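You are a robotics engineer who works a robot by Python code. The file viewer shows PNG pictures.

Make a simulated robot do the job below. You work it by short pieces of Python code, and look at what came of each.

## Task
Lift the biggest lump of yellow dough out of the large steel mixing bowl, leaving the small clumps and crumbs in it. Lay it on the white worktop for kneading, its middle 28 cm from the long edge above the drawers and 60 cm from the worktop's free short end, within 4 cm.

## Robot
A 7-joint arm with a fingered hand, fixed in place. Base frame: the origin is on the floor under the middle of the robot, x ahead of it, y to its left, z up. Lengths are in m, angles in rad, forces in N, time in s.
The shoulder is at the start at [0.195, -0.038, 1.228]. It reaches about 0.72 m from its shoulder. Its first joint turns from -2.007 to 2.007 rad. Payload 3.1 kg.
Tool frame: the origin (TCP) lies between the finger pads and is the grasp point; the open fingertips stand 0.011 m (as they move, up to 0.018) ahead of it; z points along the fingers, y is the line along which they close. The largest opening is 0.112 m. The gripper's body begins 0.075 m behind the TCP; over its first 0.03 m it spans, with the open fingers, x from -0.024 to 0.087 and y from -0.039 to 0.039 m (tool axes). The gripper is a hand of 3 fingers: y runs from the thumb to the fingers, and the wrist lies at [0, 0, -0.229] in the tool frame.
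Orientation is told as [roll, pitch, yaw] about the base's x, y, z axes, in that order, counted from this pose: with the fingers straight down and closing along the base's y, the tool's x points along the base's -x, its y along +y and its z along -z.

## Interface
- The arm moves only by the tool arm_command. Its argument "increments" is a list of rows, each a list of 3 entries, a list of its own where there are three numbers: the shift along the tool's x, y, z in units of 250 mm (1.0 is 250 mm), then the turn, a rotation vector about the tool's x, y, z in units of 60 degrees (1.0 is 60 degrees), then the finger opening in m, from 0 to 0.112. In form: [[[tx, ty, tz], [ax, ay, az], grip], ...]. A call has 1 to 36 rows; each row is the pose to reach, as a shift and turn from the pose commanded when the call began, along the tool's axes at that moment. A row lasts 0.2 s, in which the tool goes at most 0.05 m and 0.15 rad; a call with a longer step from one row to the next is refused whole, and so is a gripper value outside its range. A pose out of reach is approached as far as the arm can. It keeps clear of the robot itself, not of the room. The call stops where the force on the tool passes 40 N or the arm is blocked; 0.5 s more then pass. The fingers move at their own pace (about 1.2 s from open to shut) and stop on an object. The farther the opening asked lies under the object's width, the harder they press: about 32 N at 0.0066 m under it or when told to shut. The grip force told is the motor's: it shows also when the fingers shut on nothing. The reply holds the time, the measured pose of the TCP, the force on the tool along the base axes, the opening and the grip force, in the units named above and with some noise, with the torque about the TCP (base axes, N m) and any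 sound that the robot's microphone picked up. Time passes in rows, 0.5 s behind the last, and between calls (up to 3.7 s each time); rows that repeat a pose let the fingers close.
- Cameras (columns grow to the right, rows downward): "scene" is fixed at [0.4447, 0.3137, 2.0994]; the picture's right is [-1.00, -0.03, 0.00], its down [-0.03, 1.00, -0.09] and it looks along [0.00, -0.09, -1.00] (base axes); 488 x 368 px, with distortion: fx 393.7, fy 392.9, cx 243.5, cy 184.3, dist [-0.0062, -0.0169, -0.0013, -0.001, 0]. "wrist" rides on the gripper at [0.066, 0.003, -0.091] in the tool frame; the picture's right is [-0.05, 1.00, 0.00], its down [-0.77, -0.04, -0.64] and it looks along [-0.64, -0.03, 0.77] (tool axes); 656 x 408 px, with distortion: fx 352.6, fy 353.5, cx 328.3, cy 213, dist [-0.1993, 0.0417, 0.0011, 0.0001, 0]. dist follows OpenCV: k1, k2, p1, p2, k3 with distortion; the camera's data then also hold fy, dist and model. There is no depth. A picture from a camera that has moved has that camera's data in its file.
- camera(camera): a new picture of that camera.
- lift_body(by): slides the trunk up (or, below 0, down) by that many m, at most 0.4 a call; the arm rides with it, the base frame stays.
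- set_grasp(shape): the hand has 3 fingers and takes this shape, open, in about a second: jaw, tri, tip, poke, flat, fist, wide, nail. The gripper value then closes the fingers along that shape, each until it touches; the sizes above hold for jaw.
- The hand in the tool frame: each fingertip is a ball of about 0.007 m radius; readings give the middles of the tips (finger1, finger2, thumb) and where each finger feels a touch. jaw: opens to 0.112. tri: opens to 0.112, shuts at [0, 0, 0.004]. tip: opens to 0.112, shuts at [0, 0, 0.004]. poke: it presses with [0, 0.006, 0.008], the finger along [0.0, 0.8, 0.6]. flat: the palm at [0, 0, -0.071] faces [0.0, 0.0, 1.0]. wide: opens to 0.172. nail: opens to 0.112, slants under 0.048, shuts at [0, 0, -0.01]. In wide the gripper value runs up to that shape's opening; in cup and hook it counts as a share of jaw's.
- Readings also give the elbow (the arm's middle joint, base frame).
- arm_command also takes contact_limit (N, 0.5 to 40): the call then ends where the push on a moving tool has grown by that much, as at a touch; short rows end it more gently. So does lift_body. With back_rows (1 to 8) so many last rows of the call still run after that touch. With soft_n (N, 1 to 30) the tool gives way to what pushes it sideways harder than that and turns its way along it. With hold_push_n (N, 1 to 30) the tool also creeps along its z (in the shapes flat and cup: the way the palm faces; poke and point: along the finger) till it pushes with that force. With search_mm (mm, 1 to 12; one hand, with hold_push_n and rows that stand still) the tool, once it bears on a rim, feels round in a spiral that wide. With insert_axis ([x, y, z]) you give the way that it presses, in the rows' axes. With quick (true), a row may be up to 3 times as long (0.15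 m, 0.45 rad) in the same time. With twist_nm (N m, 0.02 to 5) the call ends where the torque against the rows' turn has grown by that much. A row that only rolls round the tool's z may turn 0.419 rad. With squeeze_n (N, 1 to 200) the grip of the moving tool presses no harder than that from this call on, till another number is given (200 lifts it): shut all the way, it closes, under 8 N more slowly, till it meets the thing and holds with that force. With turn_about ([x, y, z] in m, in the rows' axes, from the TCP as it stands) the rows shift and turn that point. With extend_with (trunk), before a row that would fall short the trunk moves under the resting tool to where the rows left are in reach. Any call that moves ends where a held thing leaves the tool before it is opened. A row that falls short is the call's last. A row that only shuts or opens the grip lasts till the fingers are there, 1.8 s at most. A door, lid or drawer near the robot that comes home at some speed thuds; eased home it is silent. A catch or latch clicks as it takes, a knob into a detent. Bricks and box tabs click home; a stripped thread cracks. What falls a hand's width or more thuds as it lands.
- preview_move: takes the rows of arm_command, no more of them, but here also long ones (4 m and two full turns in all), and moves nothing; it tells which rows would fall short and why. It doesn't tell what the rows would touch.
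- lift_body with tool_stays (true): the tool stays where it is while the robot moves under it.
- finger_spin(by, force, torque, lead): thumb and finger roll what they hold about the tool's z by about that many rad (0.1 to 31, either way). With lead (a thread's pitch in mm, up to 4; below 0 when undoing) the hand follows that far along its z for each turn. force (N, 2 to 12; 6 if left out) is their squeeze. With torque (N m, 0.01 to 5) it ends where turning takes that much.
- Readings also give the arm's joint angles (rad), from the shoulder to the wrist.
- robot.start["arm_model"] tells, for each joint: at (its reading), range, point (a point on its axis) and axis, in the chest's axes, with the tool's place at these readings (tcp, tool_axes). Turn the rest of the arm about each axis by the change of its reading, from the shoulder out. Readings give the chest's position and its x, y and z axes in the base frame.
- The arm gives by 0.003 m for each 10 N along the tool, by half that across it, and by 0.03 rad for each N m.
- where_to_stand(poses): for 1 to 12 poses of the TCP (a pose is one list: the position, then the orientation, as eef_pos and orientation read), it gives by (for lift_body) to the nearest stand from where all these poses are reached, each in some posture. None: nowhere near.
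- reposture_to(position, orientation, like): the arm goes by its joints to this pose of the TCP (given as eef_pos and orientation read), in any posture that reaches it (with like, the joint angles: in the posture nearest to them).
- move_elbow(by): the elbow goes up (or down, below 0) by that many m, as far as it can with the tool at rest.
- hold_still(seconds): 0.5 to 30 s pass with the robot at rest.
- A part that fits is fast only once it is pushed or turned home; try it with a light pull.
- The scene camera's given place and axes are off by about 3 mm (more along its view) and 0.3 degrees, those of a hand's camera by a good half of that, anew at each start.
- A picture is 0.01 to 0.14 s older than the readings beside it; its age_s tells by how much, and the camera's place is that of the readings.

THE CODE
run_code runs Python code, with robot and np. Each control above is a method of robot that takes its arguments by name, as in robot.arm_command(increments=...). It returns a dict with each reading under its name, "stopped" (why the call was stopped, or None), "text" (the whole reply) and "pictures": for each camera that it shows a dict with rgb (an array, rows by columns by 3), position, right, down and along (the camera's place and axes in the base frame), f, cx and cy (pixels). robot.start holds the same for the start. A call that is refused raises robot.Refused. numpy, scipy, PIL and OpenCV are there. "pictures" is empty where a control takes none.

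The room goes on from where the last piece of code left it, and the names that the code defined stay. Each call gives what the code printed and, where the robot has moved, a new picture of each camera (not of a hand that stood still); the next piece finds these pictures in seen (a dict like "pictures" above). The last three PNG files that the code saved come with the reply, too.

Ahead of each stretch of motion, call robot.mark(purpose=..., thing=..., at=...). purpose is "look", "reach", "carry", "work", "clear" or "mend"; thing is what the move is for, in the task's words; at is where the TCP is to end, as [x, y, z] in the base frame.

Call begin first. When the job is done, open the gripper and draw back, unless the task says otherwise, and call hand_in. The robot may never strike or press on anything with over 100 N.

Request:
begin()

```text
The code runs in /workdir/runs/start0.
clock: 0.0
eef_pos: [0.4087, -0.1035, 1.182]
orientation: [0.0, 0.002, -0.001]
ft_force: [-0.3, -0.8, -0.9]
ft_torque: [-0.01, 0.02, -0.03]
grip_width: 0.1122
grip_force: 0.1
shape: jaw
fingertips: [[0.0102, 0.0615, 0.0051], [-0.01, 0.0622, 0.0045], [0.0007, -0.0631, 0.004]]
joint angles: [0.276, 0.024, -0.117, 2.161, 0.0, 1.098, -1.871]
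elbow: [0.2018, -0.0391, 1.4856]
trunk travel left (down, up): [-0.825, 0.165]
chest position: [0.0009, 0.0005, 1.2479]
chest axes: [[1.0, 0.0, -0.0011], [0.0, 1.0, -0.0006], [0.0011, 0.0006, 1.0]]
at 0 s; pictures: scene, wrist
```

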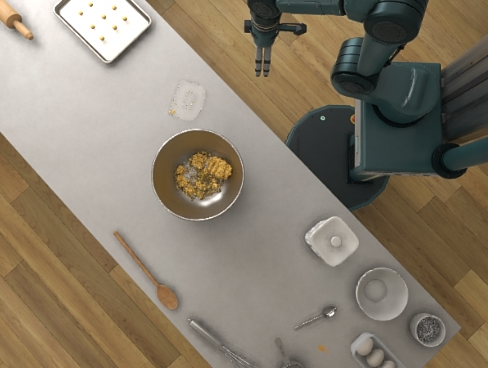

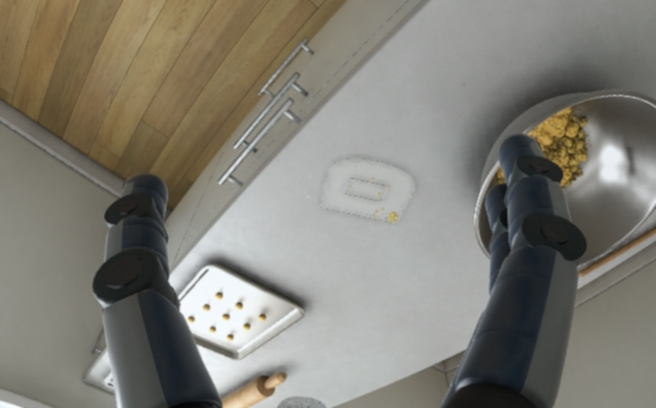

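```python
import numpy as np, cv2
from PIL import Image
s=robot.start
print(s.keys())
for k,v in s.items():
    if k!='pictures': print(k,v)
for c,p in s['pictures'].items():
    print(c,{k:(v if k!='rgb' else v.shape) for k,v in p.items()})
im=s['pictures']['scene']['rgb']
Image.fromarray(im).resize((488*3,368*3),Image.LANCZOS).save('scene3.png')
Image.fromarray(im[115:235,140:260]).resize((960,960),Image.BICUBIC).save('bowl.png')
Image.fromarray(s['pictures']['wrist']['rgb']).resize((656*2,408*2),Image.LANCZOS).save('w2.png')
```

```text
dict_keys(['stopped', 'text', 'clock', 'eef_pos', 'orientation', 'ft_force', 'ft_torque', 'grip_width', 'grip_force', 'shape', 'fingertips', 'joint angles', 'elbow', 'trunk travel left (down, up)', 'chest position', 'chest axes', 'pictures', 'arm_model'])
stopped None
text clock: 0.0
eef_pos: [0.4087, -0.1035, 1.182]
orientation: [0.0, 0.002, -0.001]
ft_force: [-0.3, -0.8, -0.9]
ft_torque: [-0.01, 0.02, -0.03]
grip_width: 0.1122
grip_force: 0.1
shape: jaw
fingertips: [[0.0102, 0.0615, 0.0051], [-0.01, 0.0622, 0.0045], [0.0007, -0.0631, 0.004]]
joint angles: [0.276, 0.024, -0.117, 2.161, 0.0, 1.098, -1.871]
elbow: [0.2018, -0.0391, 1.4856]
trunk travel left (down, up): [-0.825, 0.165]
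chest position: [0.0009, 0.0005, 1.2479]
chest axes: [[1.0, 0.0, -0.0011], [0.0, 1.0, -0.0006], [0.0011, 0.0006, 1.0]]
clock 0.0
eef_pos [0.4087, -0.1035, 1.182]
orientation [0.0, 0.002, -0.001]
ft_force [-0.3, -0.8, -0.9]
ft_torque [-0.01, 0.02, -0.03]
grip_width 0.1122
grip_force 0.1
shape jaw
fingertips [[0.0102, 0.0615, 0.0051], [-0.01, 0.0622, 0.0045], [0.0007, -0.0631, 0.004]]
joint angles [0.276, 0.024, -0.117, 2.161, 0.0, 1.098, -1.871]
elbow [0.2018, -0.0391, 1.4856]
trunk travel left (down, up) [-0.825, 0.165]
chest position [0.0009, 0.0005, 1.2479]
chest axes [[1.0, 0.0, -0.0011], [0.0, 1.0, -0.0006], [0.0011, 0.0006, 1.0]]
arm_model {'at': [0.27646, 0.02426, -0.11711, 2.16037, 0.0, 1.09816, -1.87134], 'range': [[-1.95477, 1.95477], [-2.35619, 2.35619], [-0.31416, 2.70526], [0.03491, 2.56563], [-2.86234, 2.86234], [-2.00713, 2.00713], [-3.00197, 3.00197]], 'point': [[0.0587, -0.0006, -0.0998], [0.1933, -0.0389, -0.0197], [0.1933, -0.0389, 0.0003], [0.1985, -0.0407, 0.2381], [0.2748, -0.0644, 0.2348], [0.4063, -0.1051, 0.1646], [0.4064, -0.105, 0.0946]], 'axis': [[0.0011, 0.0006, -1.0], [0.0011, 0.0006, -1.0], [0.2961, 0.9552, 0.0009], [0.2961, 0.9552, 0.0009], [0.851, -0.2634, -0.4544], [0.2961, 0.9552, 0.0008], [0.0011, 0.0005, -1.0]], 'slides': [False, False, False, False, False, False, False], 'tcp': [0.4066, -0.105, -0.0641], 'tool_axes': [[-1.0, 0.0, -0.0011], [0.0, 1.0, 0.0005], [0.0011, 0.0005, -1.0]]}
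scene {'position': array([0.4447, 0.3137, 2.0994]), 'right': array([-0.9996, -0.0283,  0.    ]), 'down': array([-0.0282,  0.9951, -0.0948]), 'along': array([ 0.0027, -0.0947, -0.9955]), 'f': 393.7, 'cx': 243.5, 'cy': 184.3, 'fy': 392.9, 'dist': array([-0.0062, -0.0169, -0.0013, -0.001 ,  0.    ]), 'model': 'radial', 'age_s': 0.037, 'rgb': (368, 488, 3)}
wrist {'position': array([ 0.3428, -0.1003,  1.2735]), 'right': array([ 4.660e-02,  9.989e-01, -3.000e-04]), 'down': array([ 0.7722, -0.0359,  0.6343]), 'along': array([ 0.6337, -0.0298, -0.773 ]), 'f': 352.6, 'cx': 328.3, 'cy': 213.0, 'fy': 353.5, 'dist': array([-1.993e-01,  4.170e-02,  1.100e-03,  1.000e-04,  0.000e+00]), 'model': 'radial', 'age_s': 0.044, 'rgb': (408, 656, 3)}
at 0 s; pictures: scene3.png, bowl.png, w2.png
```

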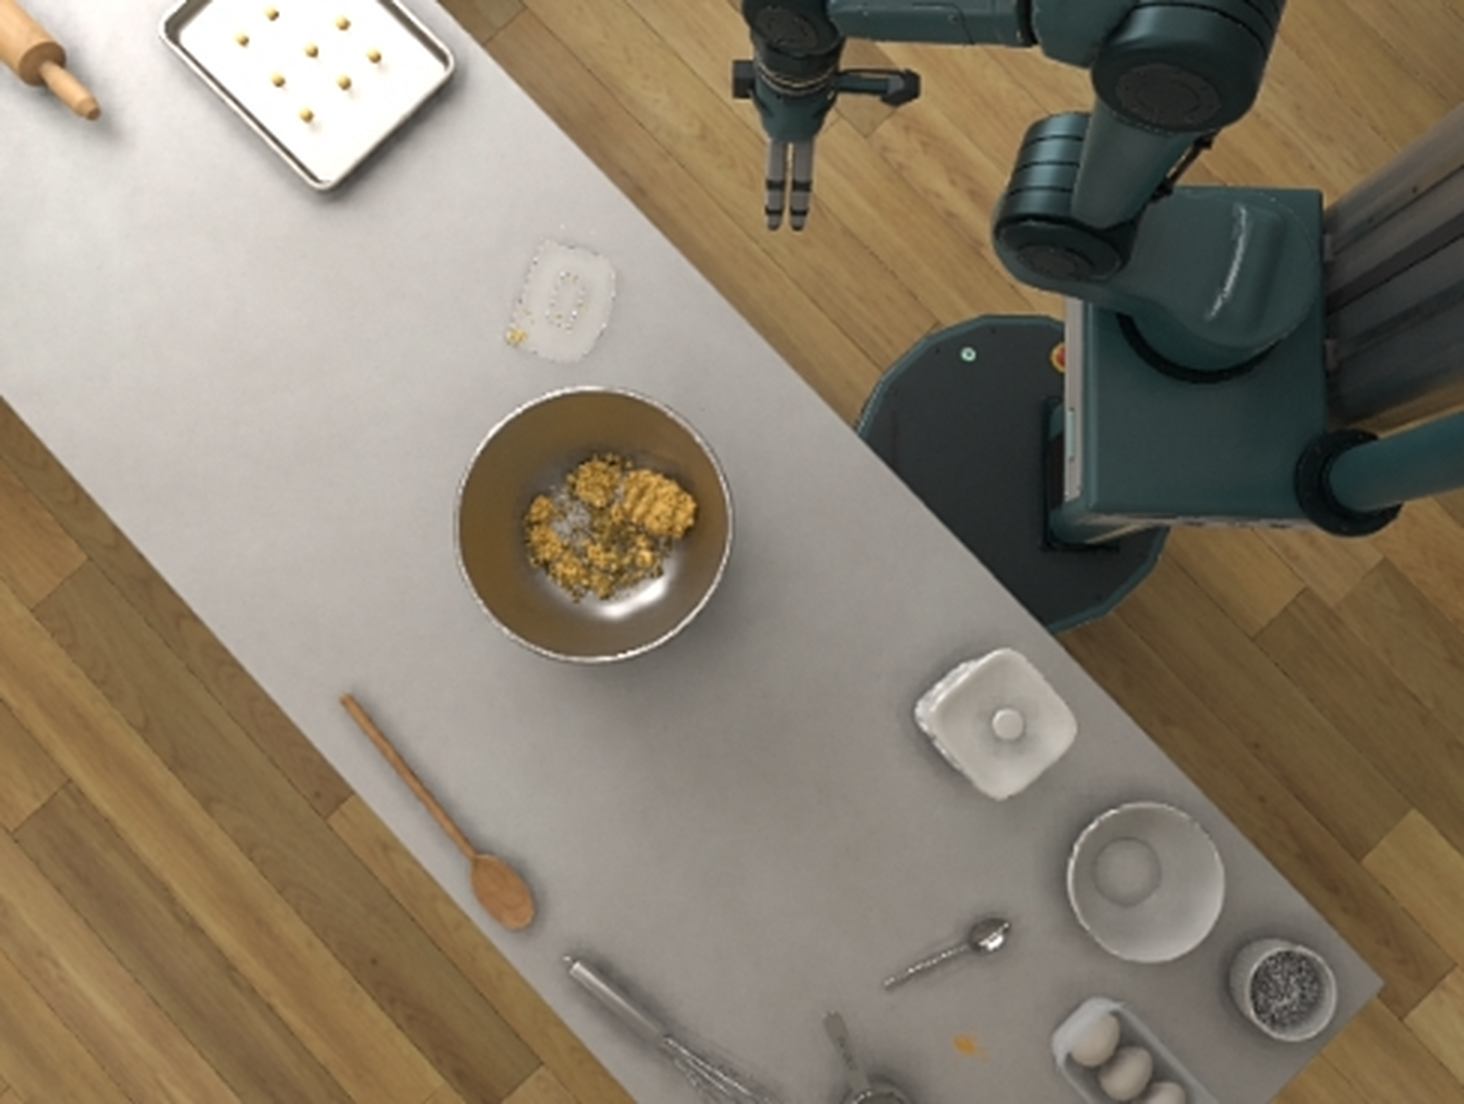

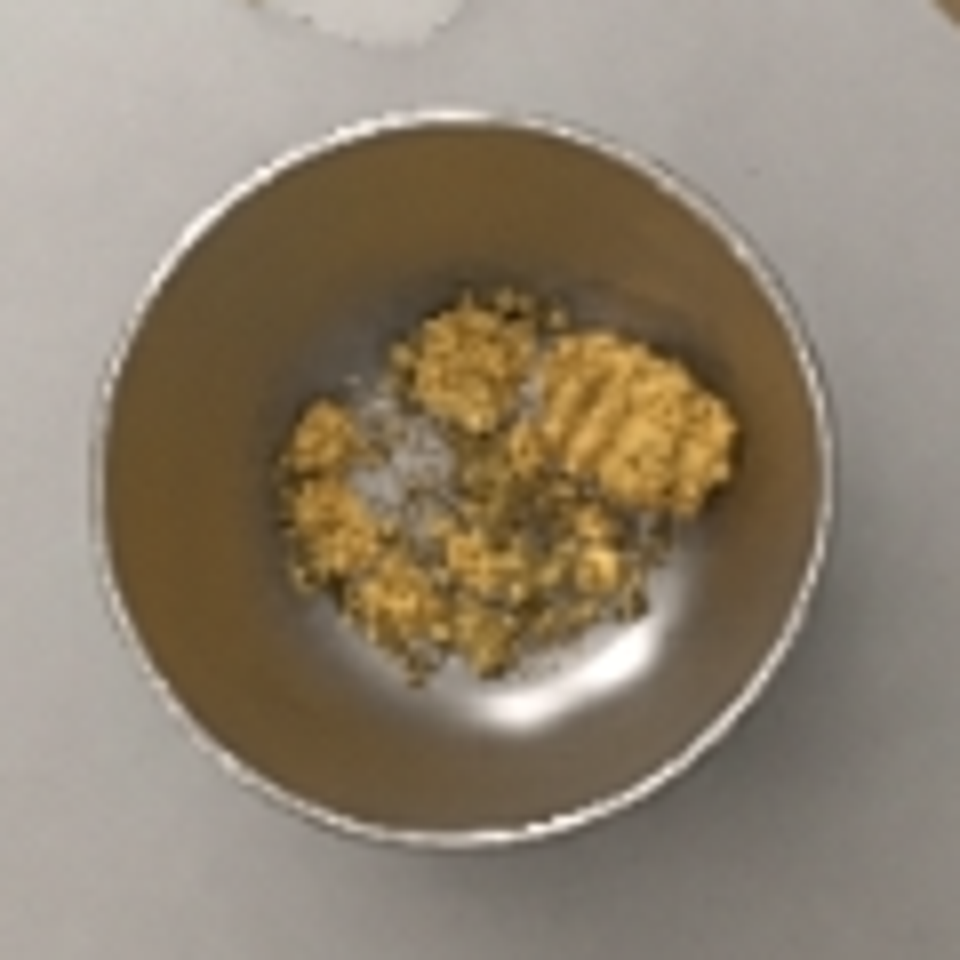

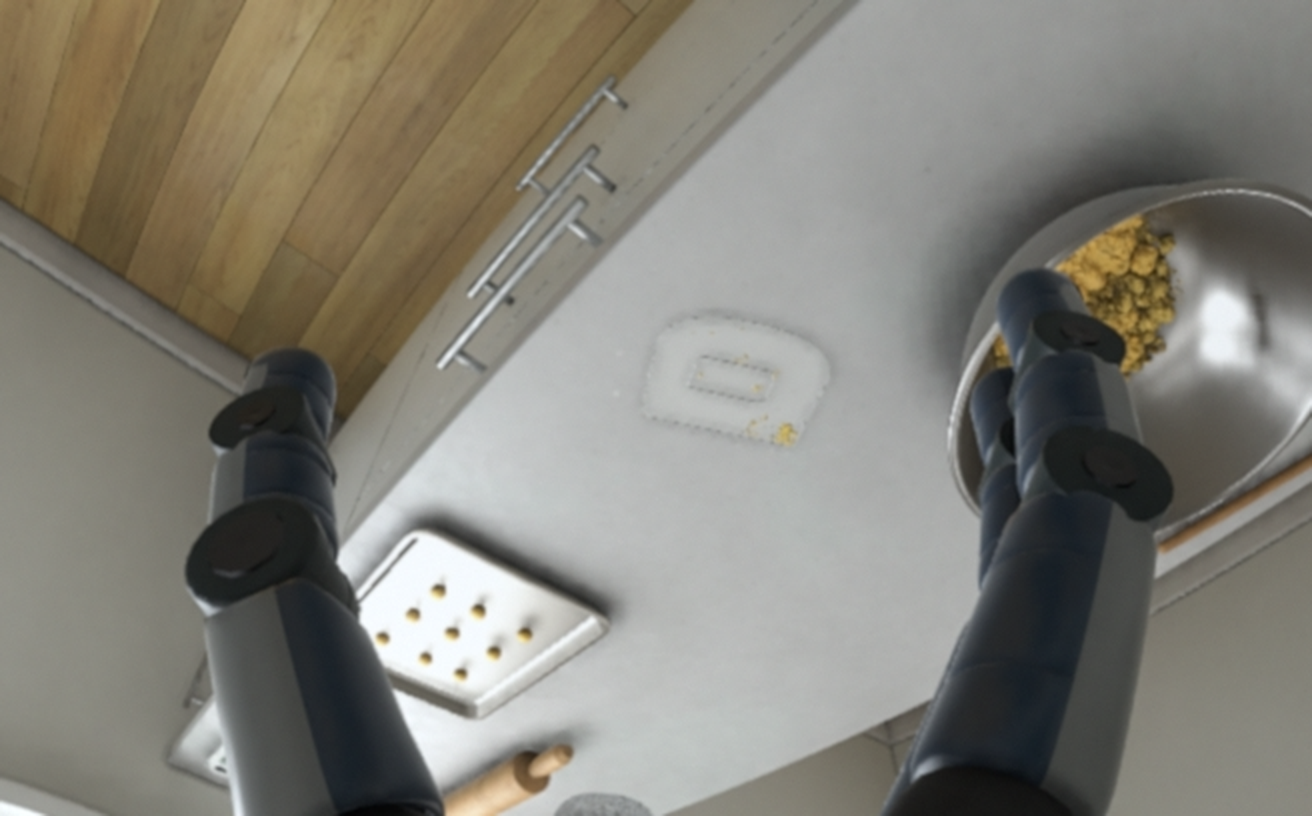

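```python
def ray(p,u,v):
    K=np.array([[p['f'],0,p['cx']],[0,p['fy'],p['cy']],[0,0,1.]])
    n=cv2.undistortPointsIter(np.array([[[u,v]]],float),K,np.array(p['dist']),None,None,(cv2.TERM_CRITERIA_COUNT|cv2.TERM_CRITERIA_EPS,100,1e-9))[0,0]
    d=n[0]*p['right']+n[1]*p['down']+p['along']
    return np.array(p['position']),d/np.linalg.norm(d)
def proj(p,X):
    X=np.atleast_2d(X)-p['position']
    R=np.array([p['right'],p['down'],p['along']])
    Xc=X@R.T
    K=np.array([[p['f'],0,p['cx']],[0,p['fy'],p['cy']],[0,0,1.]])
    return cv2.projectPoints(Xc.astype(float),np.zeros(3),np.zeros(3),K,np.array(p['dist']))[0][:,0]
def tri(*rs):
    A=np.zeros((3,3));b=np.zeros(3)
    for o,d in rs:
        M=np.eye(3)-np.outer(d,d);A+=M;b+=M@o
    X=np.linalg.solve(A,b)
    return X,[float(np.linalg.norm(np.cross(X-o,d))) for o,d in rs]
def onz(p,u,v,z):
    o,d=ray(p,u,v);return o+d*(z-o[2])/d[2]
S=s['pictures']['scene'];W=s['pictures']['wrist']
f3=lambda u,v:((u+.5)/3-.5,(v+.5)/3-.5)
f2=lambda u,v:((u+.5)/2-.5,(v+.5)/2-.5)
np.set_printoptions(precision=4,suppress=True)
pairs={'scrap':((516,336),(786,434)),'ball':((307,115),(525,634)),'ballmid':((311,50),(452,633)),'ball3':((375,57),(438,591)),'pin':((92,112),(566,754)),'traycorner':((322,189),(608,626))}
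for k,(a,b) in pairs.items():
    print(k,tri(ray(S,*f3(*a)),ray(W,*f2(*b))))
```

```text
scrap (array([ 0.6795, -0.024 ,  0.8803]), [0.0035703498194690243, 0.0035703498194691466])
ball (array([ 0.9148, -0.258 ,  0.8863]), [0.00300879155811064, 0.003008791558110573])
ballmid (array([ 0.9165, -0.3326,  0.8839]), [0.002919206554556121, 0.0029192065545559105])
ball3 (array([ 0.8465, -0.3267,  0.8854]), [0.001977815656938454, 0.001977815656938561])
pin (array([ 1.1347, -0.2466,  0.9074]), [0.0023147072553835572, 0.002314707255383632])
traycorner (array([ 0.8902, -0.1735,  0.895 ]), [0.002355199582584032, 0.0023551995825842483])
at 0 s; pictures: none, as the robot has not moved
```

```python
ims=[robot.camera(camera='scene')['pictures']['scene'] for i in range(6)]
avg=np.mean([p['rgb'].astype(float) for p in ims],0)
Savg=avg
Image.fromarray(avg[150:205,165:245].astype(np.uint8)).resize((80*14,55*14),Image.LANCZOS).save('bowl.png')
Image.fromarray(avg[290:368,400:488].astype(np.uint8)).resize((88*10,78*10),Image.BICUBIC).save('corner.png')
for z in (0.87,0.88,0.89):
    C=onz(S,*f3(1383,986),z);A=onz(S,*f3(440,3),z);B=onz(S,*f3(1270,1101),z)
    F1=onz(S,*f3(2,398),z);F2=onz(S,*f3(632,1101),z)
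    e=(A-C)/np.linalg.norm(A-C);n=np.array([-e[1],e[0],0])
    print(z,C,A,B,e,n,(B-C)/np.linalg.norm(B-C),(F1-C)@n,(F2-C)@n,'target',C+.6*e+.28*n, proj(S,C+.6*e+.28*n))
# wrist's view of the edge
for uv in [(858,2),(600,262),(345,540)]:
    for z in (0.87,0.88,0.89):
        C=onz(S,*f3(1383,986),z);A=onz(S,*f3(440,3),z);e=(A-C)/np.linalg.norm(A-C);n=np.array([-e[1],e[0],0])
        print(uv,z,(onz(W,*f2(*uv),z)-C)@n)
```

```text
0.87 [-0.2283  0.6214  0.87  ] [ 0.7842 -0.4011  0.87  ] [-0.1114  0.7374  0.87  ] [ 0.7036 -0.7106  0.    ] [0.7106 0.7036 0.    ] [0.7098 0.7044 0.    ] 0.6341087648744902 0.6327332548972834 target [0.3929 0.392  0.87  ] [[259.5361 247.5457]]
0.88 [-0.2228  0.6189  0.88  ] [ 0.7814 -0.3953  0.88  ] [-0.1068  0.734   0.88  ] [ 0.7036 -0.7106  0.    ] [0.7106 0.7036 0.    ] [0.7098 0.7044 0.    ] 0.6289508930274553 0.6275865715159814 target [0.3983 0.3895 0.88  ] [[257.9047 246.8868]]
0.89 [-0.2173  0.6164  0.89  ] [ 0.7787 -0.3895  0.89  ] [-0.1023  0.7305  0.89  ] [ 0.7036 -0.7106  0.    ] [0.7106 0.7036 0.    ] [0.7098 0.7044 0.    ] 0.6237930211804201 0.6224398881346791 target [0.4038 0.387  0.89  ] [[256.2468 246.2172]]
(858, 2) 0.87 0.0036845181156725413
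(858, 2) 0.88 -0.0010628611546207568
(858, 2) 0.89 -0.005810240424914107
(600, 262) 0.87 0.005437538183306944
(600, 262) 0.88 0.0006467135581775941
(600, 262) 0.89 -0.00414411106695173
(345, 540) 0.87 0.004566984476836625
(345, 540) 0.88 -0.00020226508741364734
(345, 540) 0.89 -0.004971514651663917
at 0 s; pictures: bowl.png, corner.png
```

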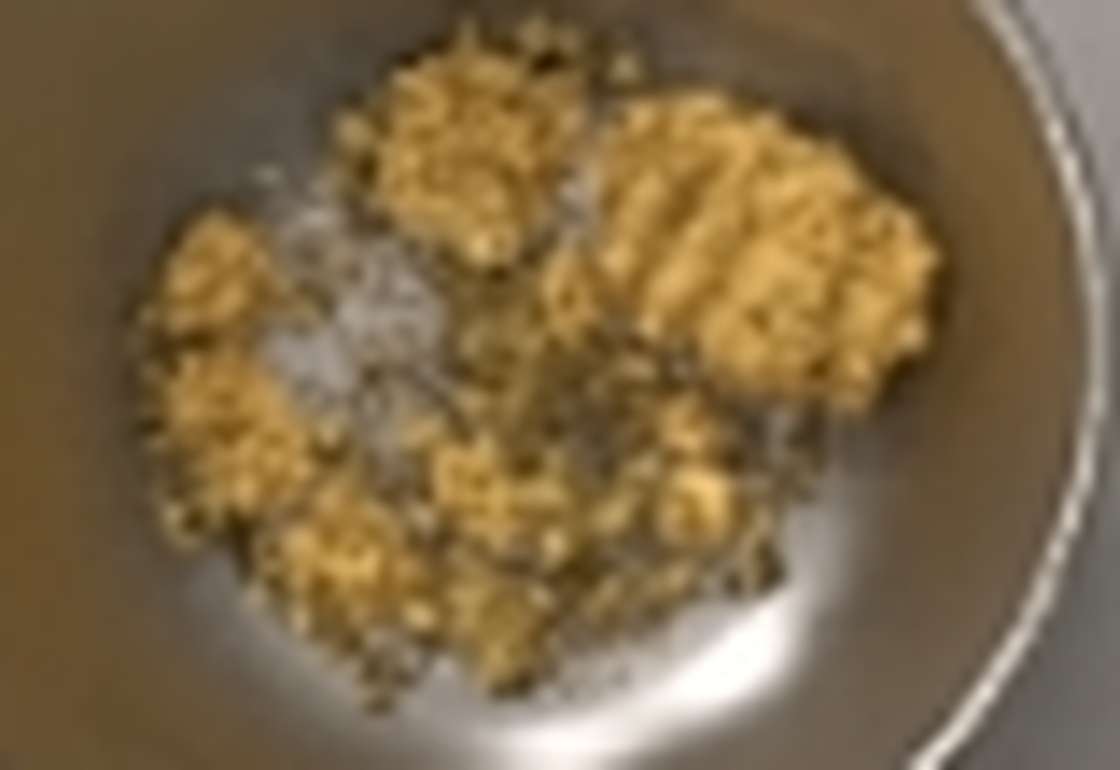

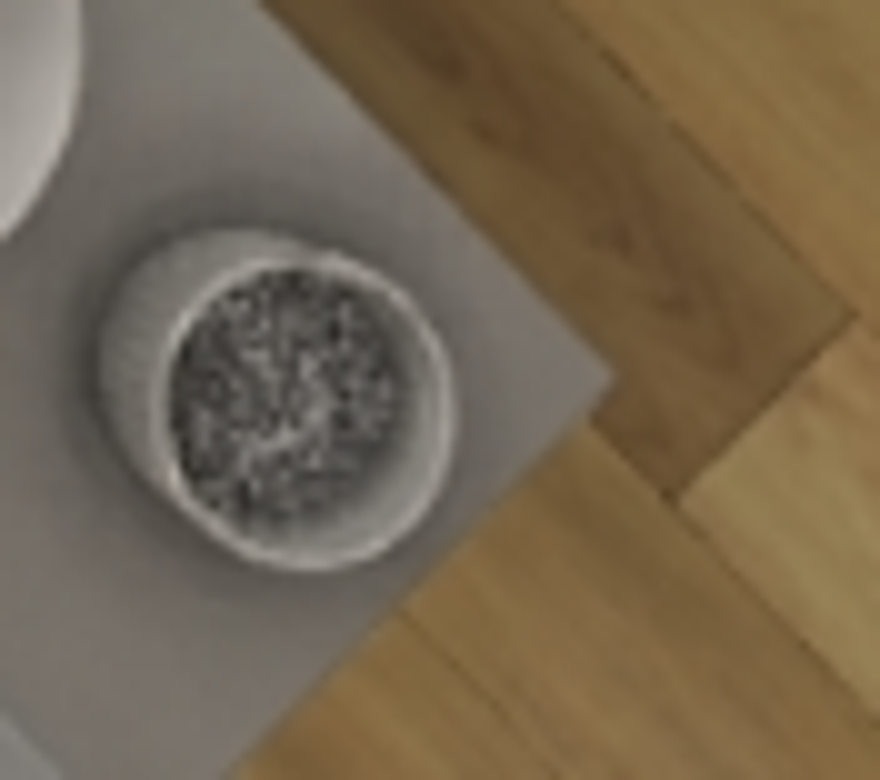

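```python
from scipy.optimize import least_squares
g=avg.mean(2)
from scipy.ndimage import map_coordinates
pts=[]
for a in np.linspace(0,2*np.pi,72,endpoint=False):
    r=np.linspace(42,49,71)
    v=map_coordinates(g,[174.3+r*np.sin(a),197.6+r*np.cos(a)],order=3)
    i=np.argmax(v)
    if 3<i<67: pts.append((197.6+r[i]*np.cos(a),174.3+r[i]*np.sin(a)))
print(len(pts))
wp=[(1230,190),(1180,196),(1140,212),(1090,240),(1000,325),(970,365),(953,410),(953,460),(970,505),(1200,515),(1260,472),(1300,430),(1280,197)]
def res(x):
    r=[]
    for u,v in pts:
        P=onz(S,u,v,x[2]);r.append(np.hypot(*(P[:2]-x[:2]))-x[3])
    for uv in wp:
        P=onz(W,*f2(*uv),x[2]);r.append(np.hypot(*(P[:2]-x[:2]))-x[3])
    return r
o=least_squares(res,[.57,.17,1.0,.13],loss='soft_l1',f_scale=.002);print(o.x,np.round(o.fun[-13:],4))
bowl=o.x
fb=lambda u,v:(165+(u+.5)/14-.5,150+(v+.5)/14-.5)
for z in (0.9,0.92,0.94):
    print(z,[onz(S,*fb(*uv),z)[:2] for uv in [(765,245),(600,160),(930,320),(830,140),(700,360)]])
Image.fromarray(W['rgb'][70:290,460:656]).resize((196*5,220*5),Image.LANCZOS).save('w2.png')
```

```text
72
[0.5824 0.1807 0.9806 0.1312] [ 0.0045  0.0041  0.0022  0.0008 -0.0014  0.0003 -0.0009 -0.0049 -0.0068
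 -0.0016  0.0004  0.0021  0.0052]
0.9 [array([0.5242, 0.1484]), array([0.561 , 0.1305]), array([0.4874, 0.1639]), array([0.5107, 0.1246]), array([0.5375, 0.1742])]
0.92 [array([0.5228, 0.1511]), array([0.5591, 0.1336]), array([0.4867, 0.1664]), array([0.5096, 0.1278]), array([0.536 , 0.1765])]
0.94 [array([0.5215, 0.1539]), array([0.5572, 0.1366]), array([0.486 , 0.1689]), array([0.5085, 0.1309]), array([0.5344, 0.1789])]
at 0 s; pictures: w2.png
```

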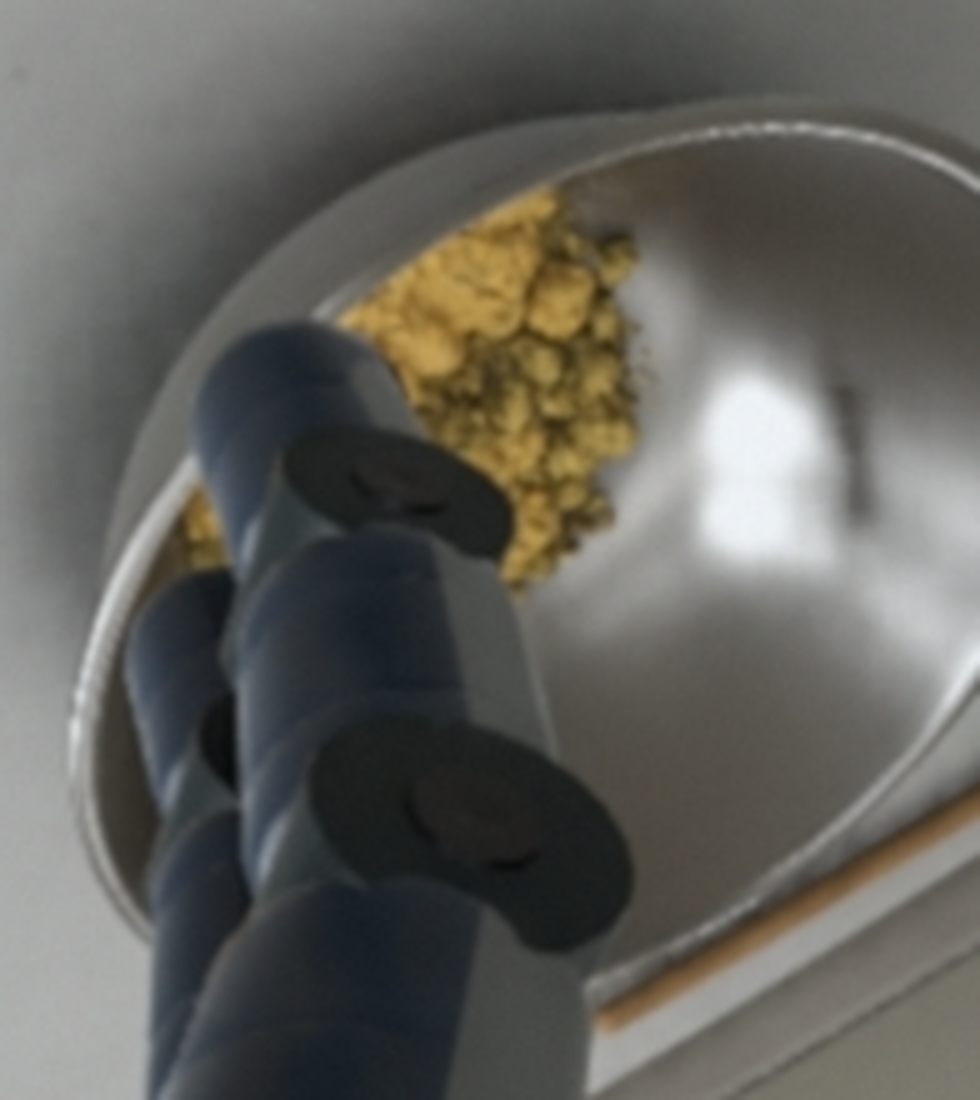

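```python
from scipy.spatial.transform import Rotation as Rot, Slerp
from scipy.interpolate import CubicSpline, PchipInterpolator
R0=np.diag([-1.,1,-1])
def Rof(rpy): return Rot.from_euler('xyz',rpy).as_matrix()@R0
def rpyof(R): return Rot.from_matrix(R@R0.T).as_euler('xyz')
def leanR(yaw_deg,tilt_deg,az_deg):
    az=np.radians(az_deg);ax=np.array([-np.sin(az),np.cos(az),0])
    return Rot.from_rotvec(ax*np.radians(tilt_deg)).as_matrix()@Rof([0,0,np.radians(yaw_deg)])
cmd={'p':np.array(s['eef_pos']),'R':Rof([0,0,0]),'g':0.112}
def rows_of(poses):
    out=[]
    for p,R,g in poses:
        t=cmd['R'].T@(p-cmd['p'])/.25
        a=Rot.from_matrix(cmd['R'].T@R).as_rotvec()/np.radians(60)
        out.append([t.tolist(),a.tolist(),float(g)])
    return out
def path(wps,step=.035,astep=.11,n=None):
    P=np.array([cmd['p']]+[w[0] for w in wps]);Rs=[cmd['R']]+[w[1] for w in wps];G=[cmd['g']]+[w[2] for w in wps]
    V=np.array([Rot.from_matrix(cmd['R'].T@R).as_rotvec() for R in Rs])
    d=np.maximum(np.linalg.norm(np.diff(P,axis=0),axis=1)/step,np.linalg.norm(np.diff(V,axis=0),axis=1)/astep)+1e-6
    t=np.r_[0,np.cumsum(d)]
    fP=PchipInterpolator(t,P);fV=PchipInterpolator(t,V)
    if n is None: n=int(np.ceil(t[-1]*1.25))+1
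    u=np.arange(1,n+1)/n;u=.5*u+.5*(3*u*u-2*u**3)
    return [(fP(x),cmd['R']@Rot.from_rotvec(fV(x)).as_matrix(),float(np.interp(x,t,G))) for x in u*t[-1]]
def go(poses,**kw):
    r=robot.arm_command(increments=rows_of(poses),**kw)
    if r['stopped'] is None:
        cmd['p'],cmd['R'],cmd['g']=np.array(poses[-1][0]),poses[-1][1],poses[-1][2]
    else:
        cmd['p'],cmd['R'],cmd['g']=np.array(r['eef_pos']),Rof(r['orientation']),poses[-1][2]
    print(r['text']);return r
Rg=leanR(-27,20,27)
pg=np.array([.523,.151,.91])
pre=pg-.14*Rg[:,2]
print(Rg,pre,rpyof(Rg))
tgt=np.array([.398,.389,.90])
print(robot.where_to_stand(poses=[list(pg)+list(rpyof(Rg)),list(pre)+list(rpyof(Rg)),list(tgt)+[0,0,-.3]])['text'])
print(robot.preview_move(increments=rows_of([(pre,Rg,.085),(pg,Rg,.085),(pre,Rg,.085),(tgt+[0,0,.15],leanR(-10,0,0),.08),(tgt,leanR(-10,0,0),.08)]))['text'])
```

```text
[[-0.8594  0.4105 -0.3047]
 [ 0.4701  0.8689 -0.1553]
 [ 0.201  -0.2767 -0.9397]] [0.5657 0.1727 1.0416] [-0.2864  0.2024 -0.5005]
by: None
would fall short: row 1, 3 (row 1: the arm can't take that pose from this posture; short by 0.005 m and 0.0 rad; another posture of the arm reaches the last pose; with extend_with the robot looks for a place from which the rows are in reach)
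fingertips at the last pose, as now bent (base frame): [[0.398, 0.451, 0.896], [0.418, 0.447, 0.896], [0.386, 0.326, 0.897]]
at 0 s; pictures: scene, wrist
```

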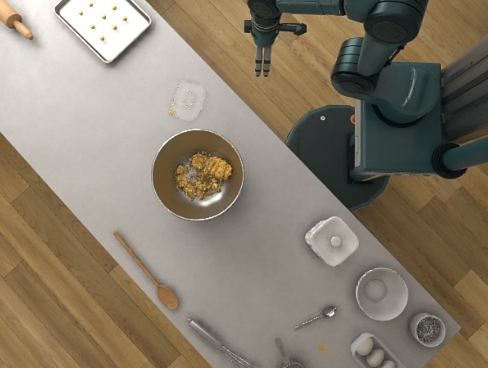

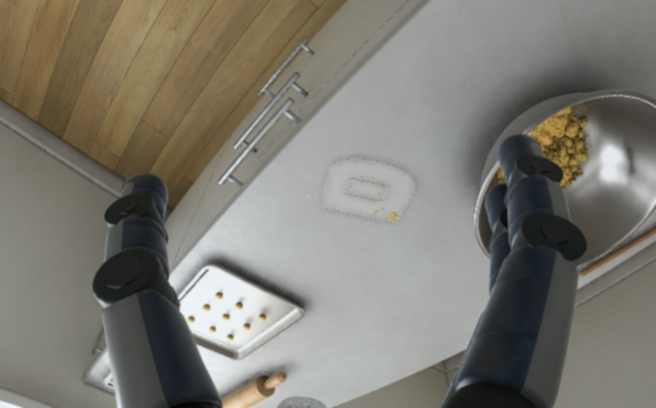

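```python
for tilt,az in [(10,27),(15,27),(15,50),(20,45),(20,60),(25,60)]:
    R=leanR(-27,tilt,az)
    r=robot.preview_move(increments=rows_of([(pg-.15*R[:,2],R,.085),(pg-.12*R[:,2],R,.085),(pg-.08*R[:,2],R,.085),(pg,R,.085)]))
    print(tilt,az,r['text'].split('\n')[:2])
print(robot.where_to_stand(poses=[list(pg)+list(rpyof(Rg))])['text'])
print(robot.where_to_stand(poses=[list(tgt)+[0,0,-.3]])['text'])
print(robot.where_to_stand(poses=[list(pre)+list(rpyof(Rg))])['text'])
```

```text
10 27 ['every row is in reach', 'fingertips at the last pose, as now bent (base frame): [[0.54, 0.209, 0.899], [0.558, 0.2, 0.897], [0.494, 0.094, 0.916]]']
15 27 ['every row is in reach', 'fingertips at the last pose, as now bent (base frame): [[0.539, 0.209, 0.895], [0.556, 0.199, 0.892], [0.494, 0.094, 0.921]]']
15 50 ['every row is in reach', 'fingertips at the last pose, as now bent (base frame): [[0.539, 0.207, 0.892], [0.557, 0.198, 0.89], [0.494, 0.095, 0.923]]']
20 45 ['every row is in reach', 'fingertips at the last pose, as now bent (base frame): [[0.538, 0.206, 0.888], [0.555, 0.197, 0.885], [0.495, 0.096, 0.928]]']
20 60 ['every row is in reach', 'fingertips at the last pose, as now bent (base frame): [[0.539, 0.205, 0.886], [0.556, 0.196, 0.885], [0.495, 0.096, 0.929]]']
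25 60 ['would fall short: row 1 (row 1: the arm is stretched; short by 0.007 m and 0.017 rad; another posture of the arm reaches the last pose; with extend_with the robot looks for a place from which the rows are in reach)', 'fingertips at the last pose, as now bent (base frame): [[0.537, 0.203, 0.881], [0.555, 0.194, 0.88], [0.496, 0.098, 0.934]]']
by: -0.1
by: None
by: None
at 0 s; pictures: scene, wrist
```

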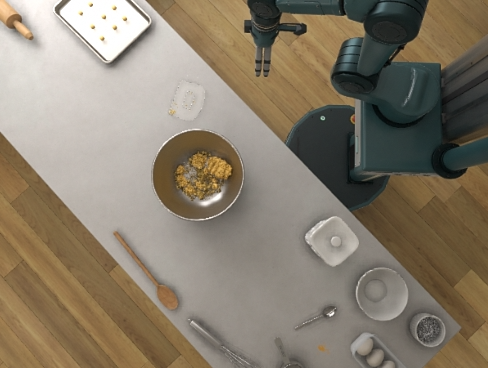

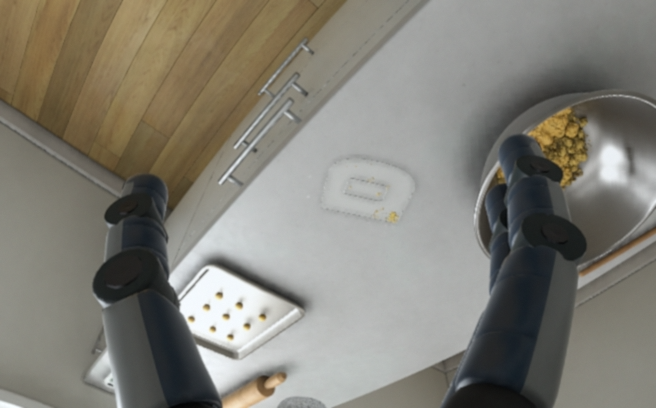

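```python
Rg=leanR(-27,16,35)
pre=pg-.11*Rg[:,2]
w1=np.array([.532,.135,1.075])
R1=leanR(-24,13,35)
robot.mark(purpose='reach',thing='biggest lump of yellow dough',at=pg.tolist())
r1=go(path([(w1,R1,.09)]))
W1=robot.camera(camera='wrist')['pictures']['wrist']
Image.fromarray(W1['rgb']).resize((656*2,408*2),Image.LANCZOS).save('w2.png')
print(proj(W1,pg))
```

```text
clock: 3.6
eef_pos: [0.5332, 0.133, 1.0777]
orientation: [-0.199, 0.117, -0.427]
ft_force: [0.7, -0.5, 0.3]
ft_torque: [0.0, 0.01, 0.03]
grip_width: 0.0916
grip_force: 0.1
shape: jaw
fingertips: [[0.01, 0.0522, 0.0049], [-0.01, 0.052, 0.0045], [-0.0004, -0.0532, 0.0043]]
joint angles: [-0.283, -0.028, 0.766, 1.363, -0.072, 1.229, -0.813]
elbow: [0.3722, 0.0962, 1.397]
joints allow a turn about the tool's z of: [4.014, -2.269]
trunk travel left (down, up): [-0.825, 0.165]
chest position: [0.0035, 0.0025, 1.2484]
chest axes: [[1.0, 0.0, -0.0019], [0.0, 1.0, -0.0019], [0.0019, 0.0019, 1.0]]
[[391.4866  57.6403]]
at 4 s; pictures: scene, wrist, w2.png
```

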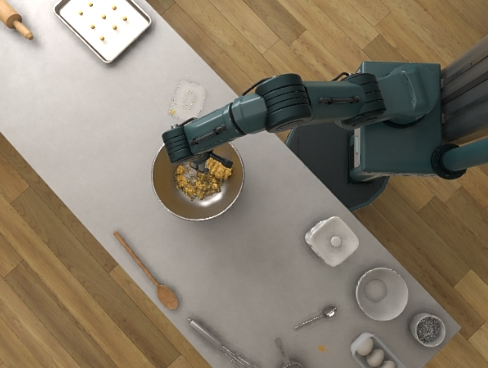

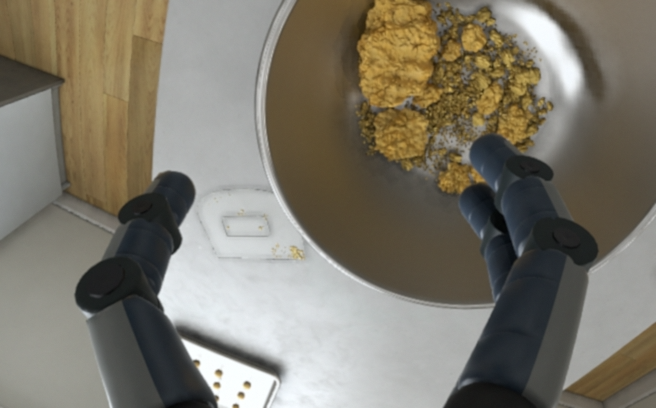

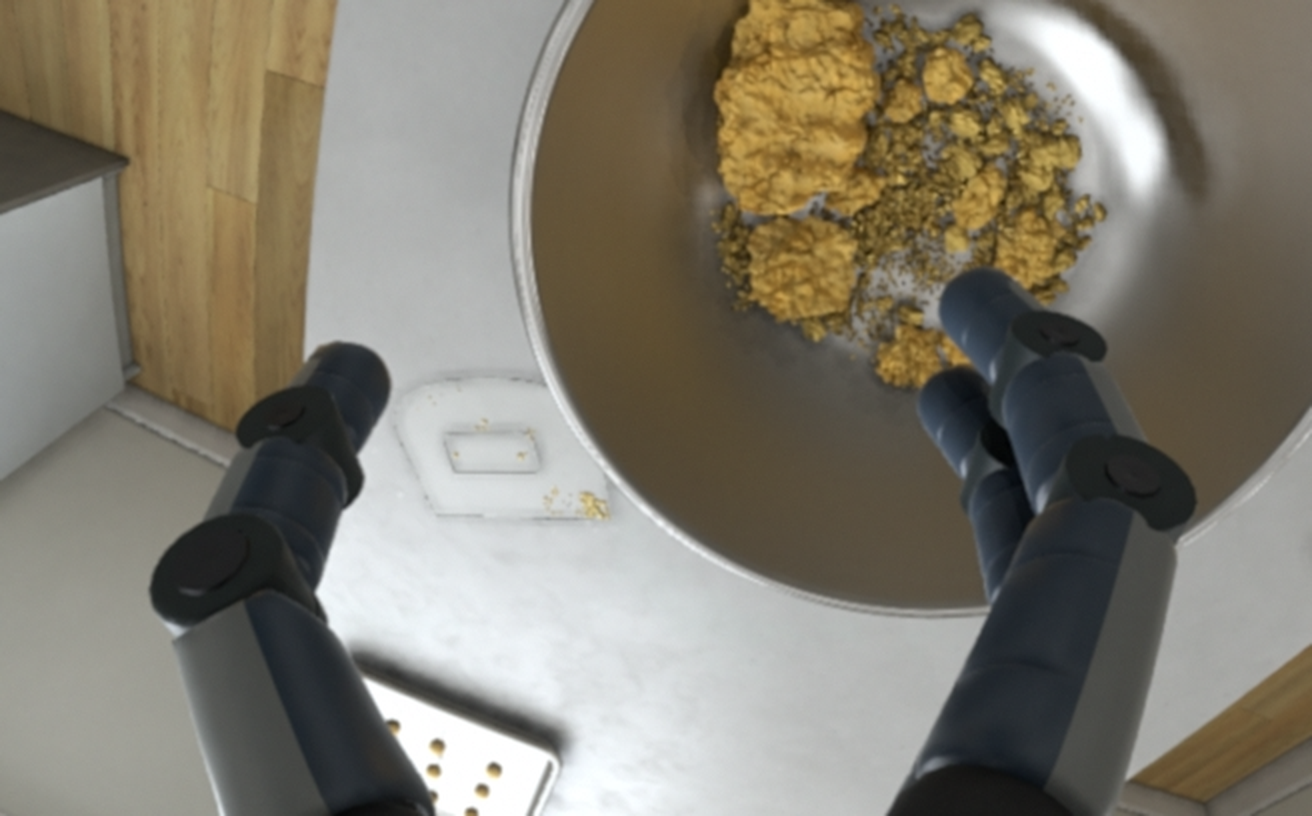

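```python
W1b=seen['wrist']
print({k:v for k,v in W1.items() if k!='rgb'})
pre=pg-.095*Rg[:,2]
print(pre)
r2=go(path([(pre,Rg,.085)],step=.025))
robot.camera(camera='wrist')
W2=robot.camera(camera='wrist')['pictures']['wrist']
Image.fromarray(W2['rgb']).resize((656*2,408*2),Image.LANCZOS).save('w2.png')
print({k:v for k,v in W2.items() if k!='rgb'})
```

```text
{'position': array([0.4917, 0.1755, 1.1745]), 'right': array([ 0.4291,  0.8806, -0.2011]), 'down': array([ 0.7999, -0.2671,  0.5374]), 'along': array([ 0.4195, -0.3915, -0.819 ]), 'f': 352.6, 'cx': 328.3, 'cy': 213.0, 'fy': 353.5, 'dist': array([-0.1993,  0.0417,  0.0011,  0.0001,  0.    ]), 'model': 'radial', 'age_s': 0.025}
[0.5444 0.166  1.0013]
clock: 5.2
eef_pos: [0.5438, 0.1638, 1.0033]
orientation: [-0.251, 0.132, -0.487]
ft_force: [-0.3, 0.6, 0.5]
ft_torque: [0.01, 0.0, -0.02]
grip_width: 0.0841
grip_force: 0.1
shape: jaw
fingertips: [[0.0093, 0.048, 0.0042], [-0.0099, 0.049, 0.0039], [-0.0001, -0.0497, 0.0044]]
joint angles: [-0.33, -0.033, 1.087, 1.094, -0.072, 1.236, -0.707]
elbow: [0.4042, 0.1242, 1.3296]
joints allow a turn about the tool's z of: [3.84, -2.269]
trunk travel left (down, up): [-0.825, 0.165]
chest position: [0.0039, 0.003, 1.2484]
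chest axes: [[1.0, 0.0, -0.0022], [0.0, 1.0, -0.0022], [0.0022, 0.0022, 1.0]]
{'position': array([0.5088, 0.2114, 1.0998]), 'right': array([ 0.4631,  0.8493, -0.2534]), 'down': array([ 0.807 , -0.2859,  0.5167]), 'along': array([ 0.3664, -0.4438, -0.8178]), 'f': 352.6, 'cx': 328.3, 'cy': 213.0, 'fy': 353.5, 'dist': array([-0.1993,  0.0417,  0.0011,  0.0001,  0.    ]), 'model': 'radial', 'age_s': 0.04}
at 5 s; pictures: scene, wrist, w2.png
```

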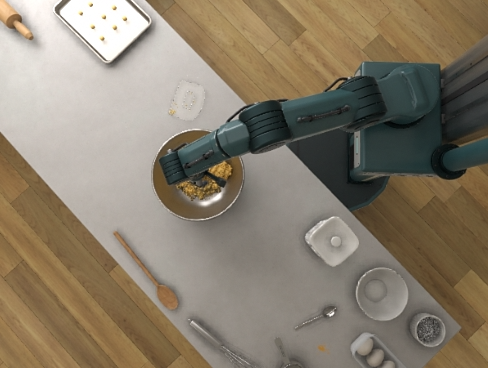

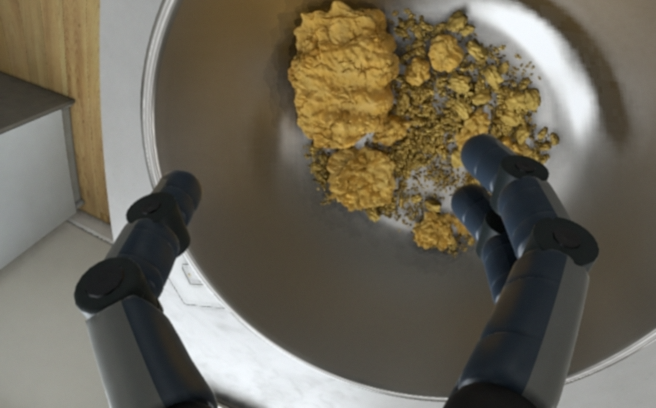

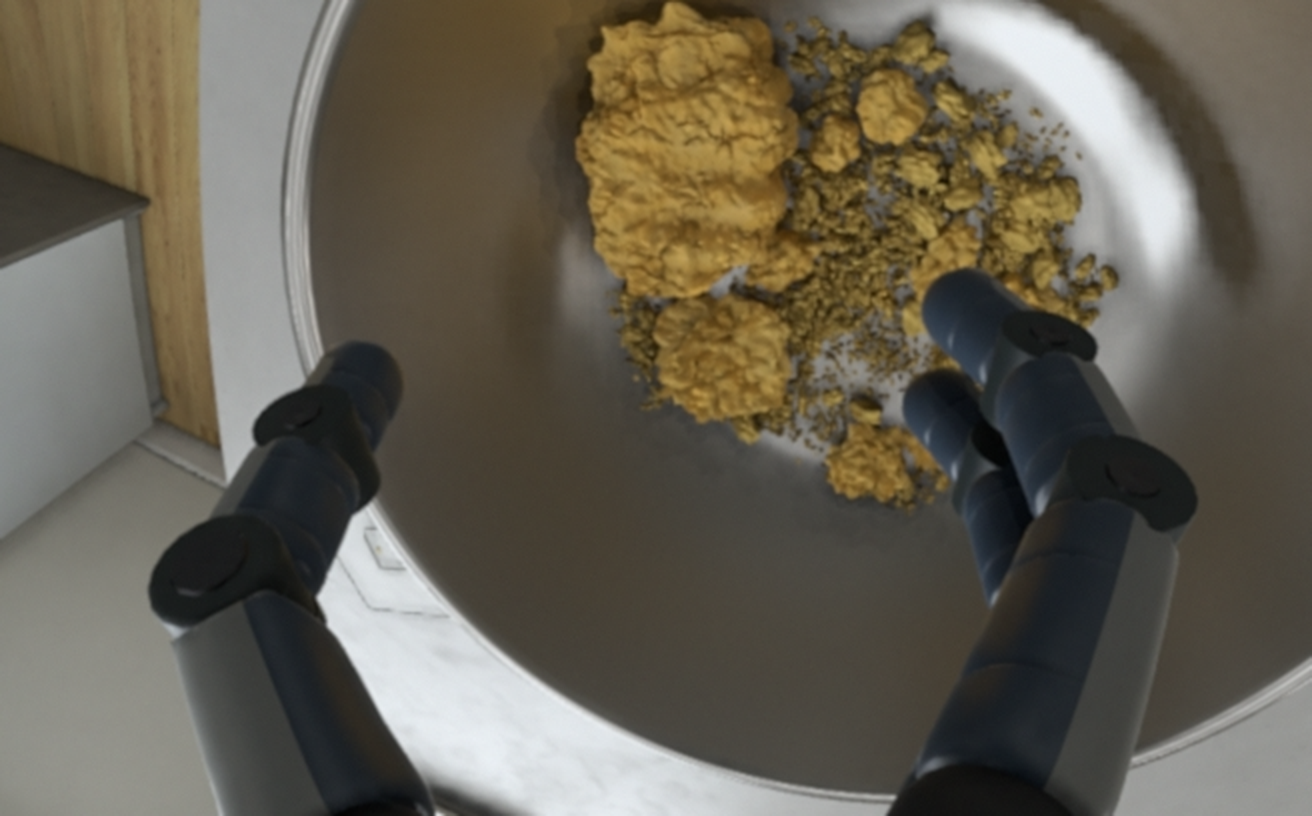

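```python
def avgpic(n=5):
    ps=[robot.camera(camera='wrist')['pictures']['wrist'] for i in range(n)]
    q=dict(ps[0]);q['rgb']=np.mean([p['rgb'] for p in ps],0).astype(np.uint8)
    for k in('position','right','down','along'): q[k]=np.mean([p[k] for p in ps],0)
    print(np.std([p['position'] for p in ps],0))
    return q
W2=avgpic()
res_=.0004
xs=np.arange(.46,.68,res_);ys=np.arange(.28,.08,-res_)
XX,YY=np.meshgrid(xs,ys)
def ortho(p,z):
    uv=proj(p,np.c_[XX.ravel(),YY.ravel(),np.full(XX.size,z)]).reshape(*XX.shape,2).astype(np.float32)
    return cv2.remap(p['rgb'],uv[...,0],uv[...,1],cv2.INTER_CUBIC),uv
z0=.91
o1,uv1=ortho(W1,z0);o2,uv2=ortho(W2,z0)
Sd=dict(S);Sd['rgb']=Savg.astype(np.uint8);o3,_=ortho(Sd,z0)
Image.fromarray(np.hstack([o1,o2,o3])).save('ortho.png')
g1=cv2.cvtColor(o1,cv2.COLOR_RGB2GRAY).astype(np.float32);g2=cv2.cvtColor(cv2.GaussianBlur(o2,(0,0),1.0),cv2.COLOR_RGB2GRAY).astype(np.float32)
out=[]
h=12;m=26
for j in range(h+m,len(ys)-h-m,10):
  for i in range(h+m,len(xs)-h-m,10):
    c=o2[j,i].astype(int)
    if c[0]-c[2]<40: continue
    T=g2[j-h:j+h+1,i-h:i+h+1]
    if T.std()<5: continue
    M=cv2.matchTemplate(g1[j-h-m:j+h+m+1,i-h-m:i+h+m+1],T,cv2.TM_CCOEFF_NORMED)
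    b,a=np.unravel_index(M.argmax(),M.shape)
    if M.max()<.8 or a in(0,2*m) or b in (0,2*m): continue
    da=.5*(M[b,a-1]-M[b,a+1])/(M[b,a-1]-2*M[b,a]+M[b,a+1]);db=.5*(M[b-1,a]-M[b+1,a])/(M[b-1,a]-2*M[b,a]+M[b+1,a])
    P2=np.array([xs[i],ys[j],z0]);P1=P2+np.array([(a+da-m)*res_,-(b+db-m)*res_,0])
    d1=P1-W1['position'];d2=P2-W2['position']
    X,e_=tri((W1['position'],d1/np.linalg.norm(d1)),(W2['position'],d2/np.linalg.norm(d2)))
    out.append([*X,e_[0],i,j,M.max()])
out=np.array(out);print(len(out),np.percentile(out[:,3],[10,50,90]))
big=cv2.resize(o2,None,fx=3,fy=3,interpolation=cv2.INTER_CUBIC)
for x,y,z,e_,i,j,c in out:
    if e_<.002: cv2.putText(big,'%d'%round((z-.88)*1000),(int(i*3-10),int(j*3+4)),0,.42,(0,0,255),1,cv2.LINE_AA)
Image.fromarray(big).save('depth.png')
```

```text
[0. 0. 0.]
502 [0.0002 0.0004 0.0005]
at 5 s; pictures: ortho.png, depth.png
```

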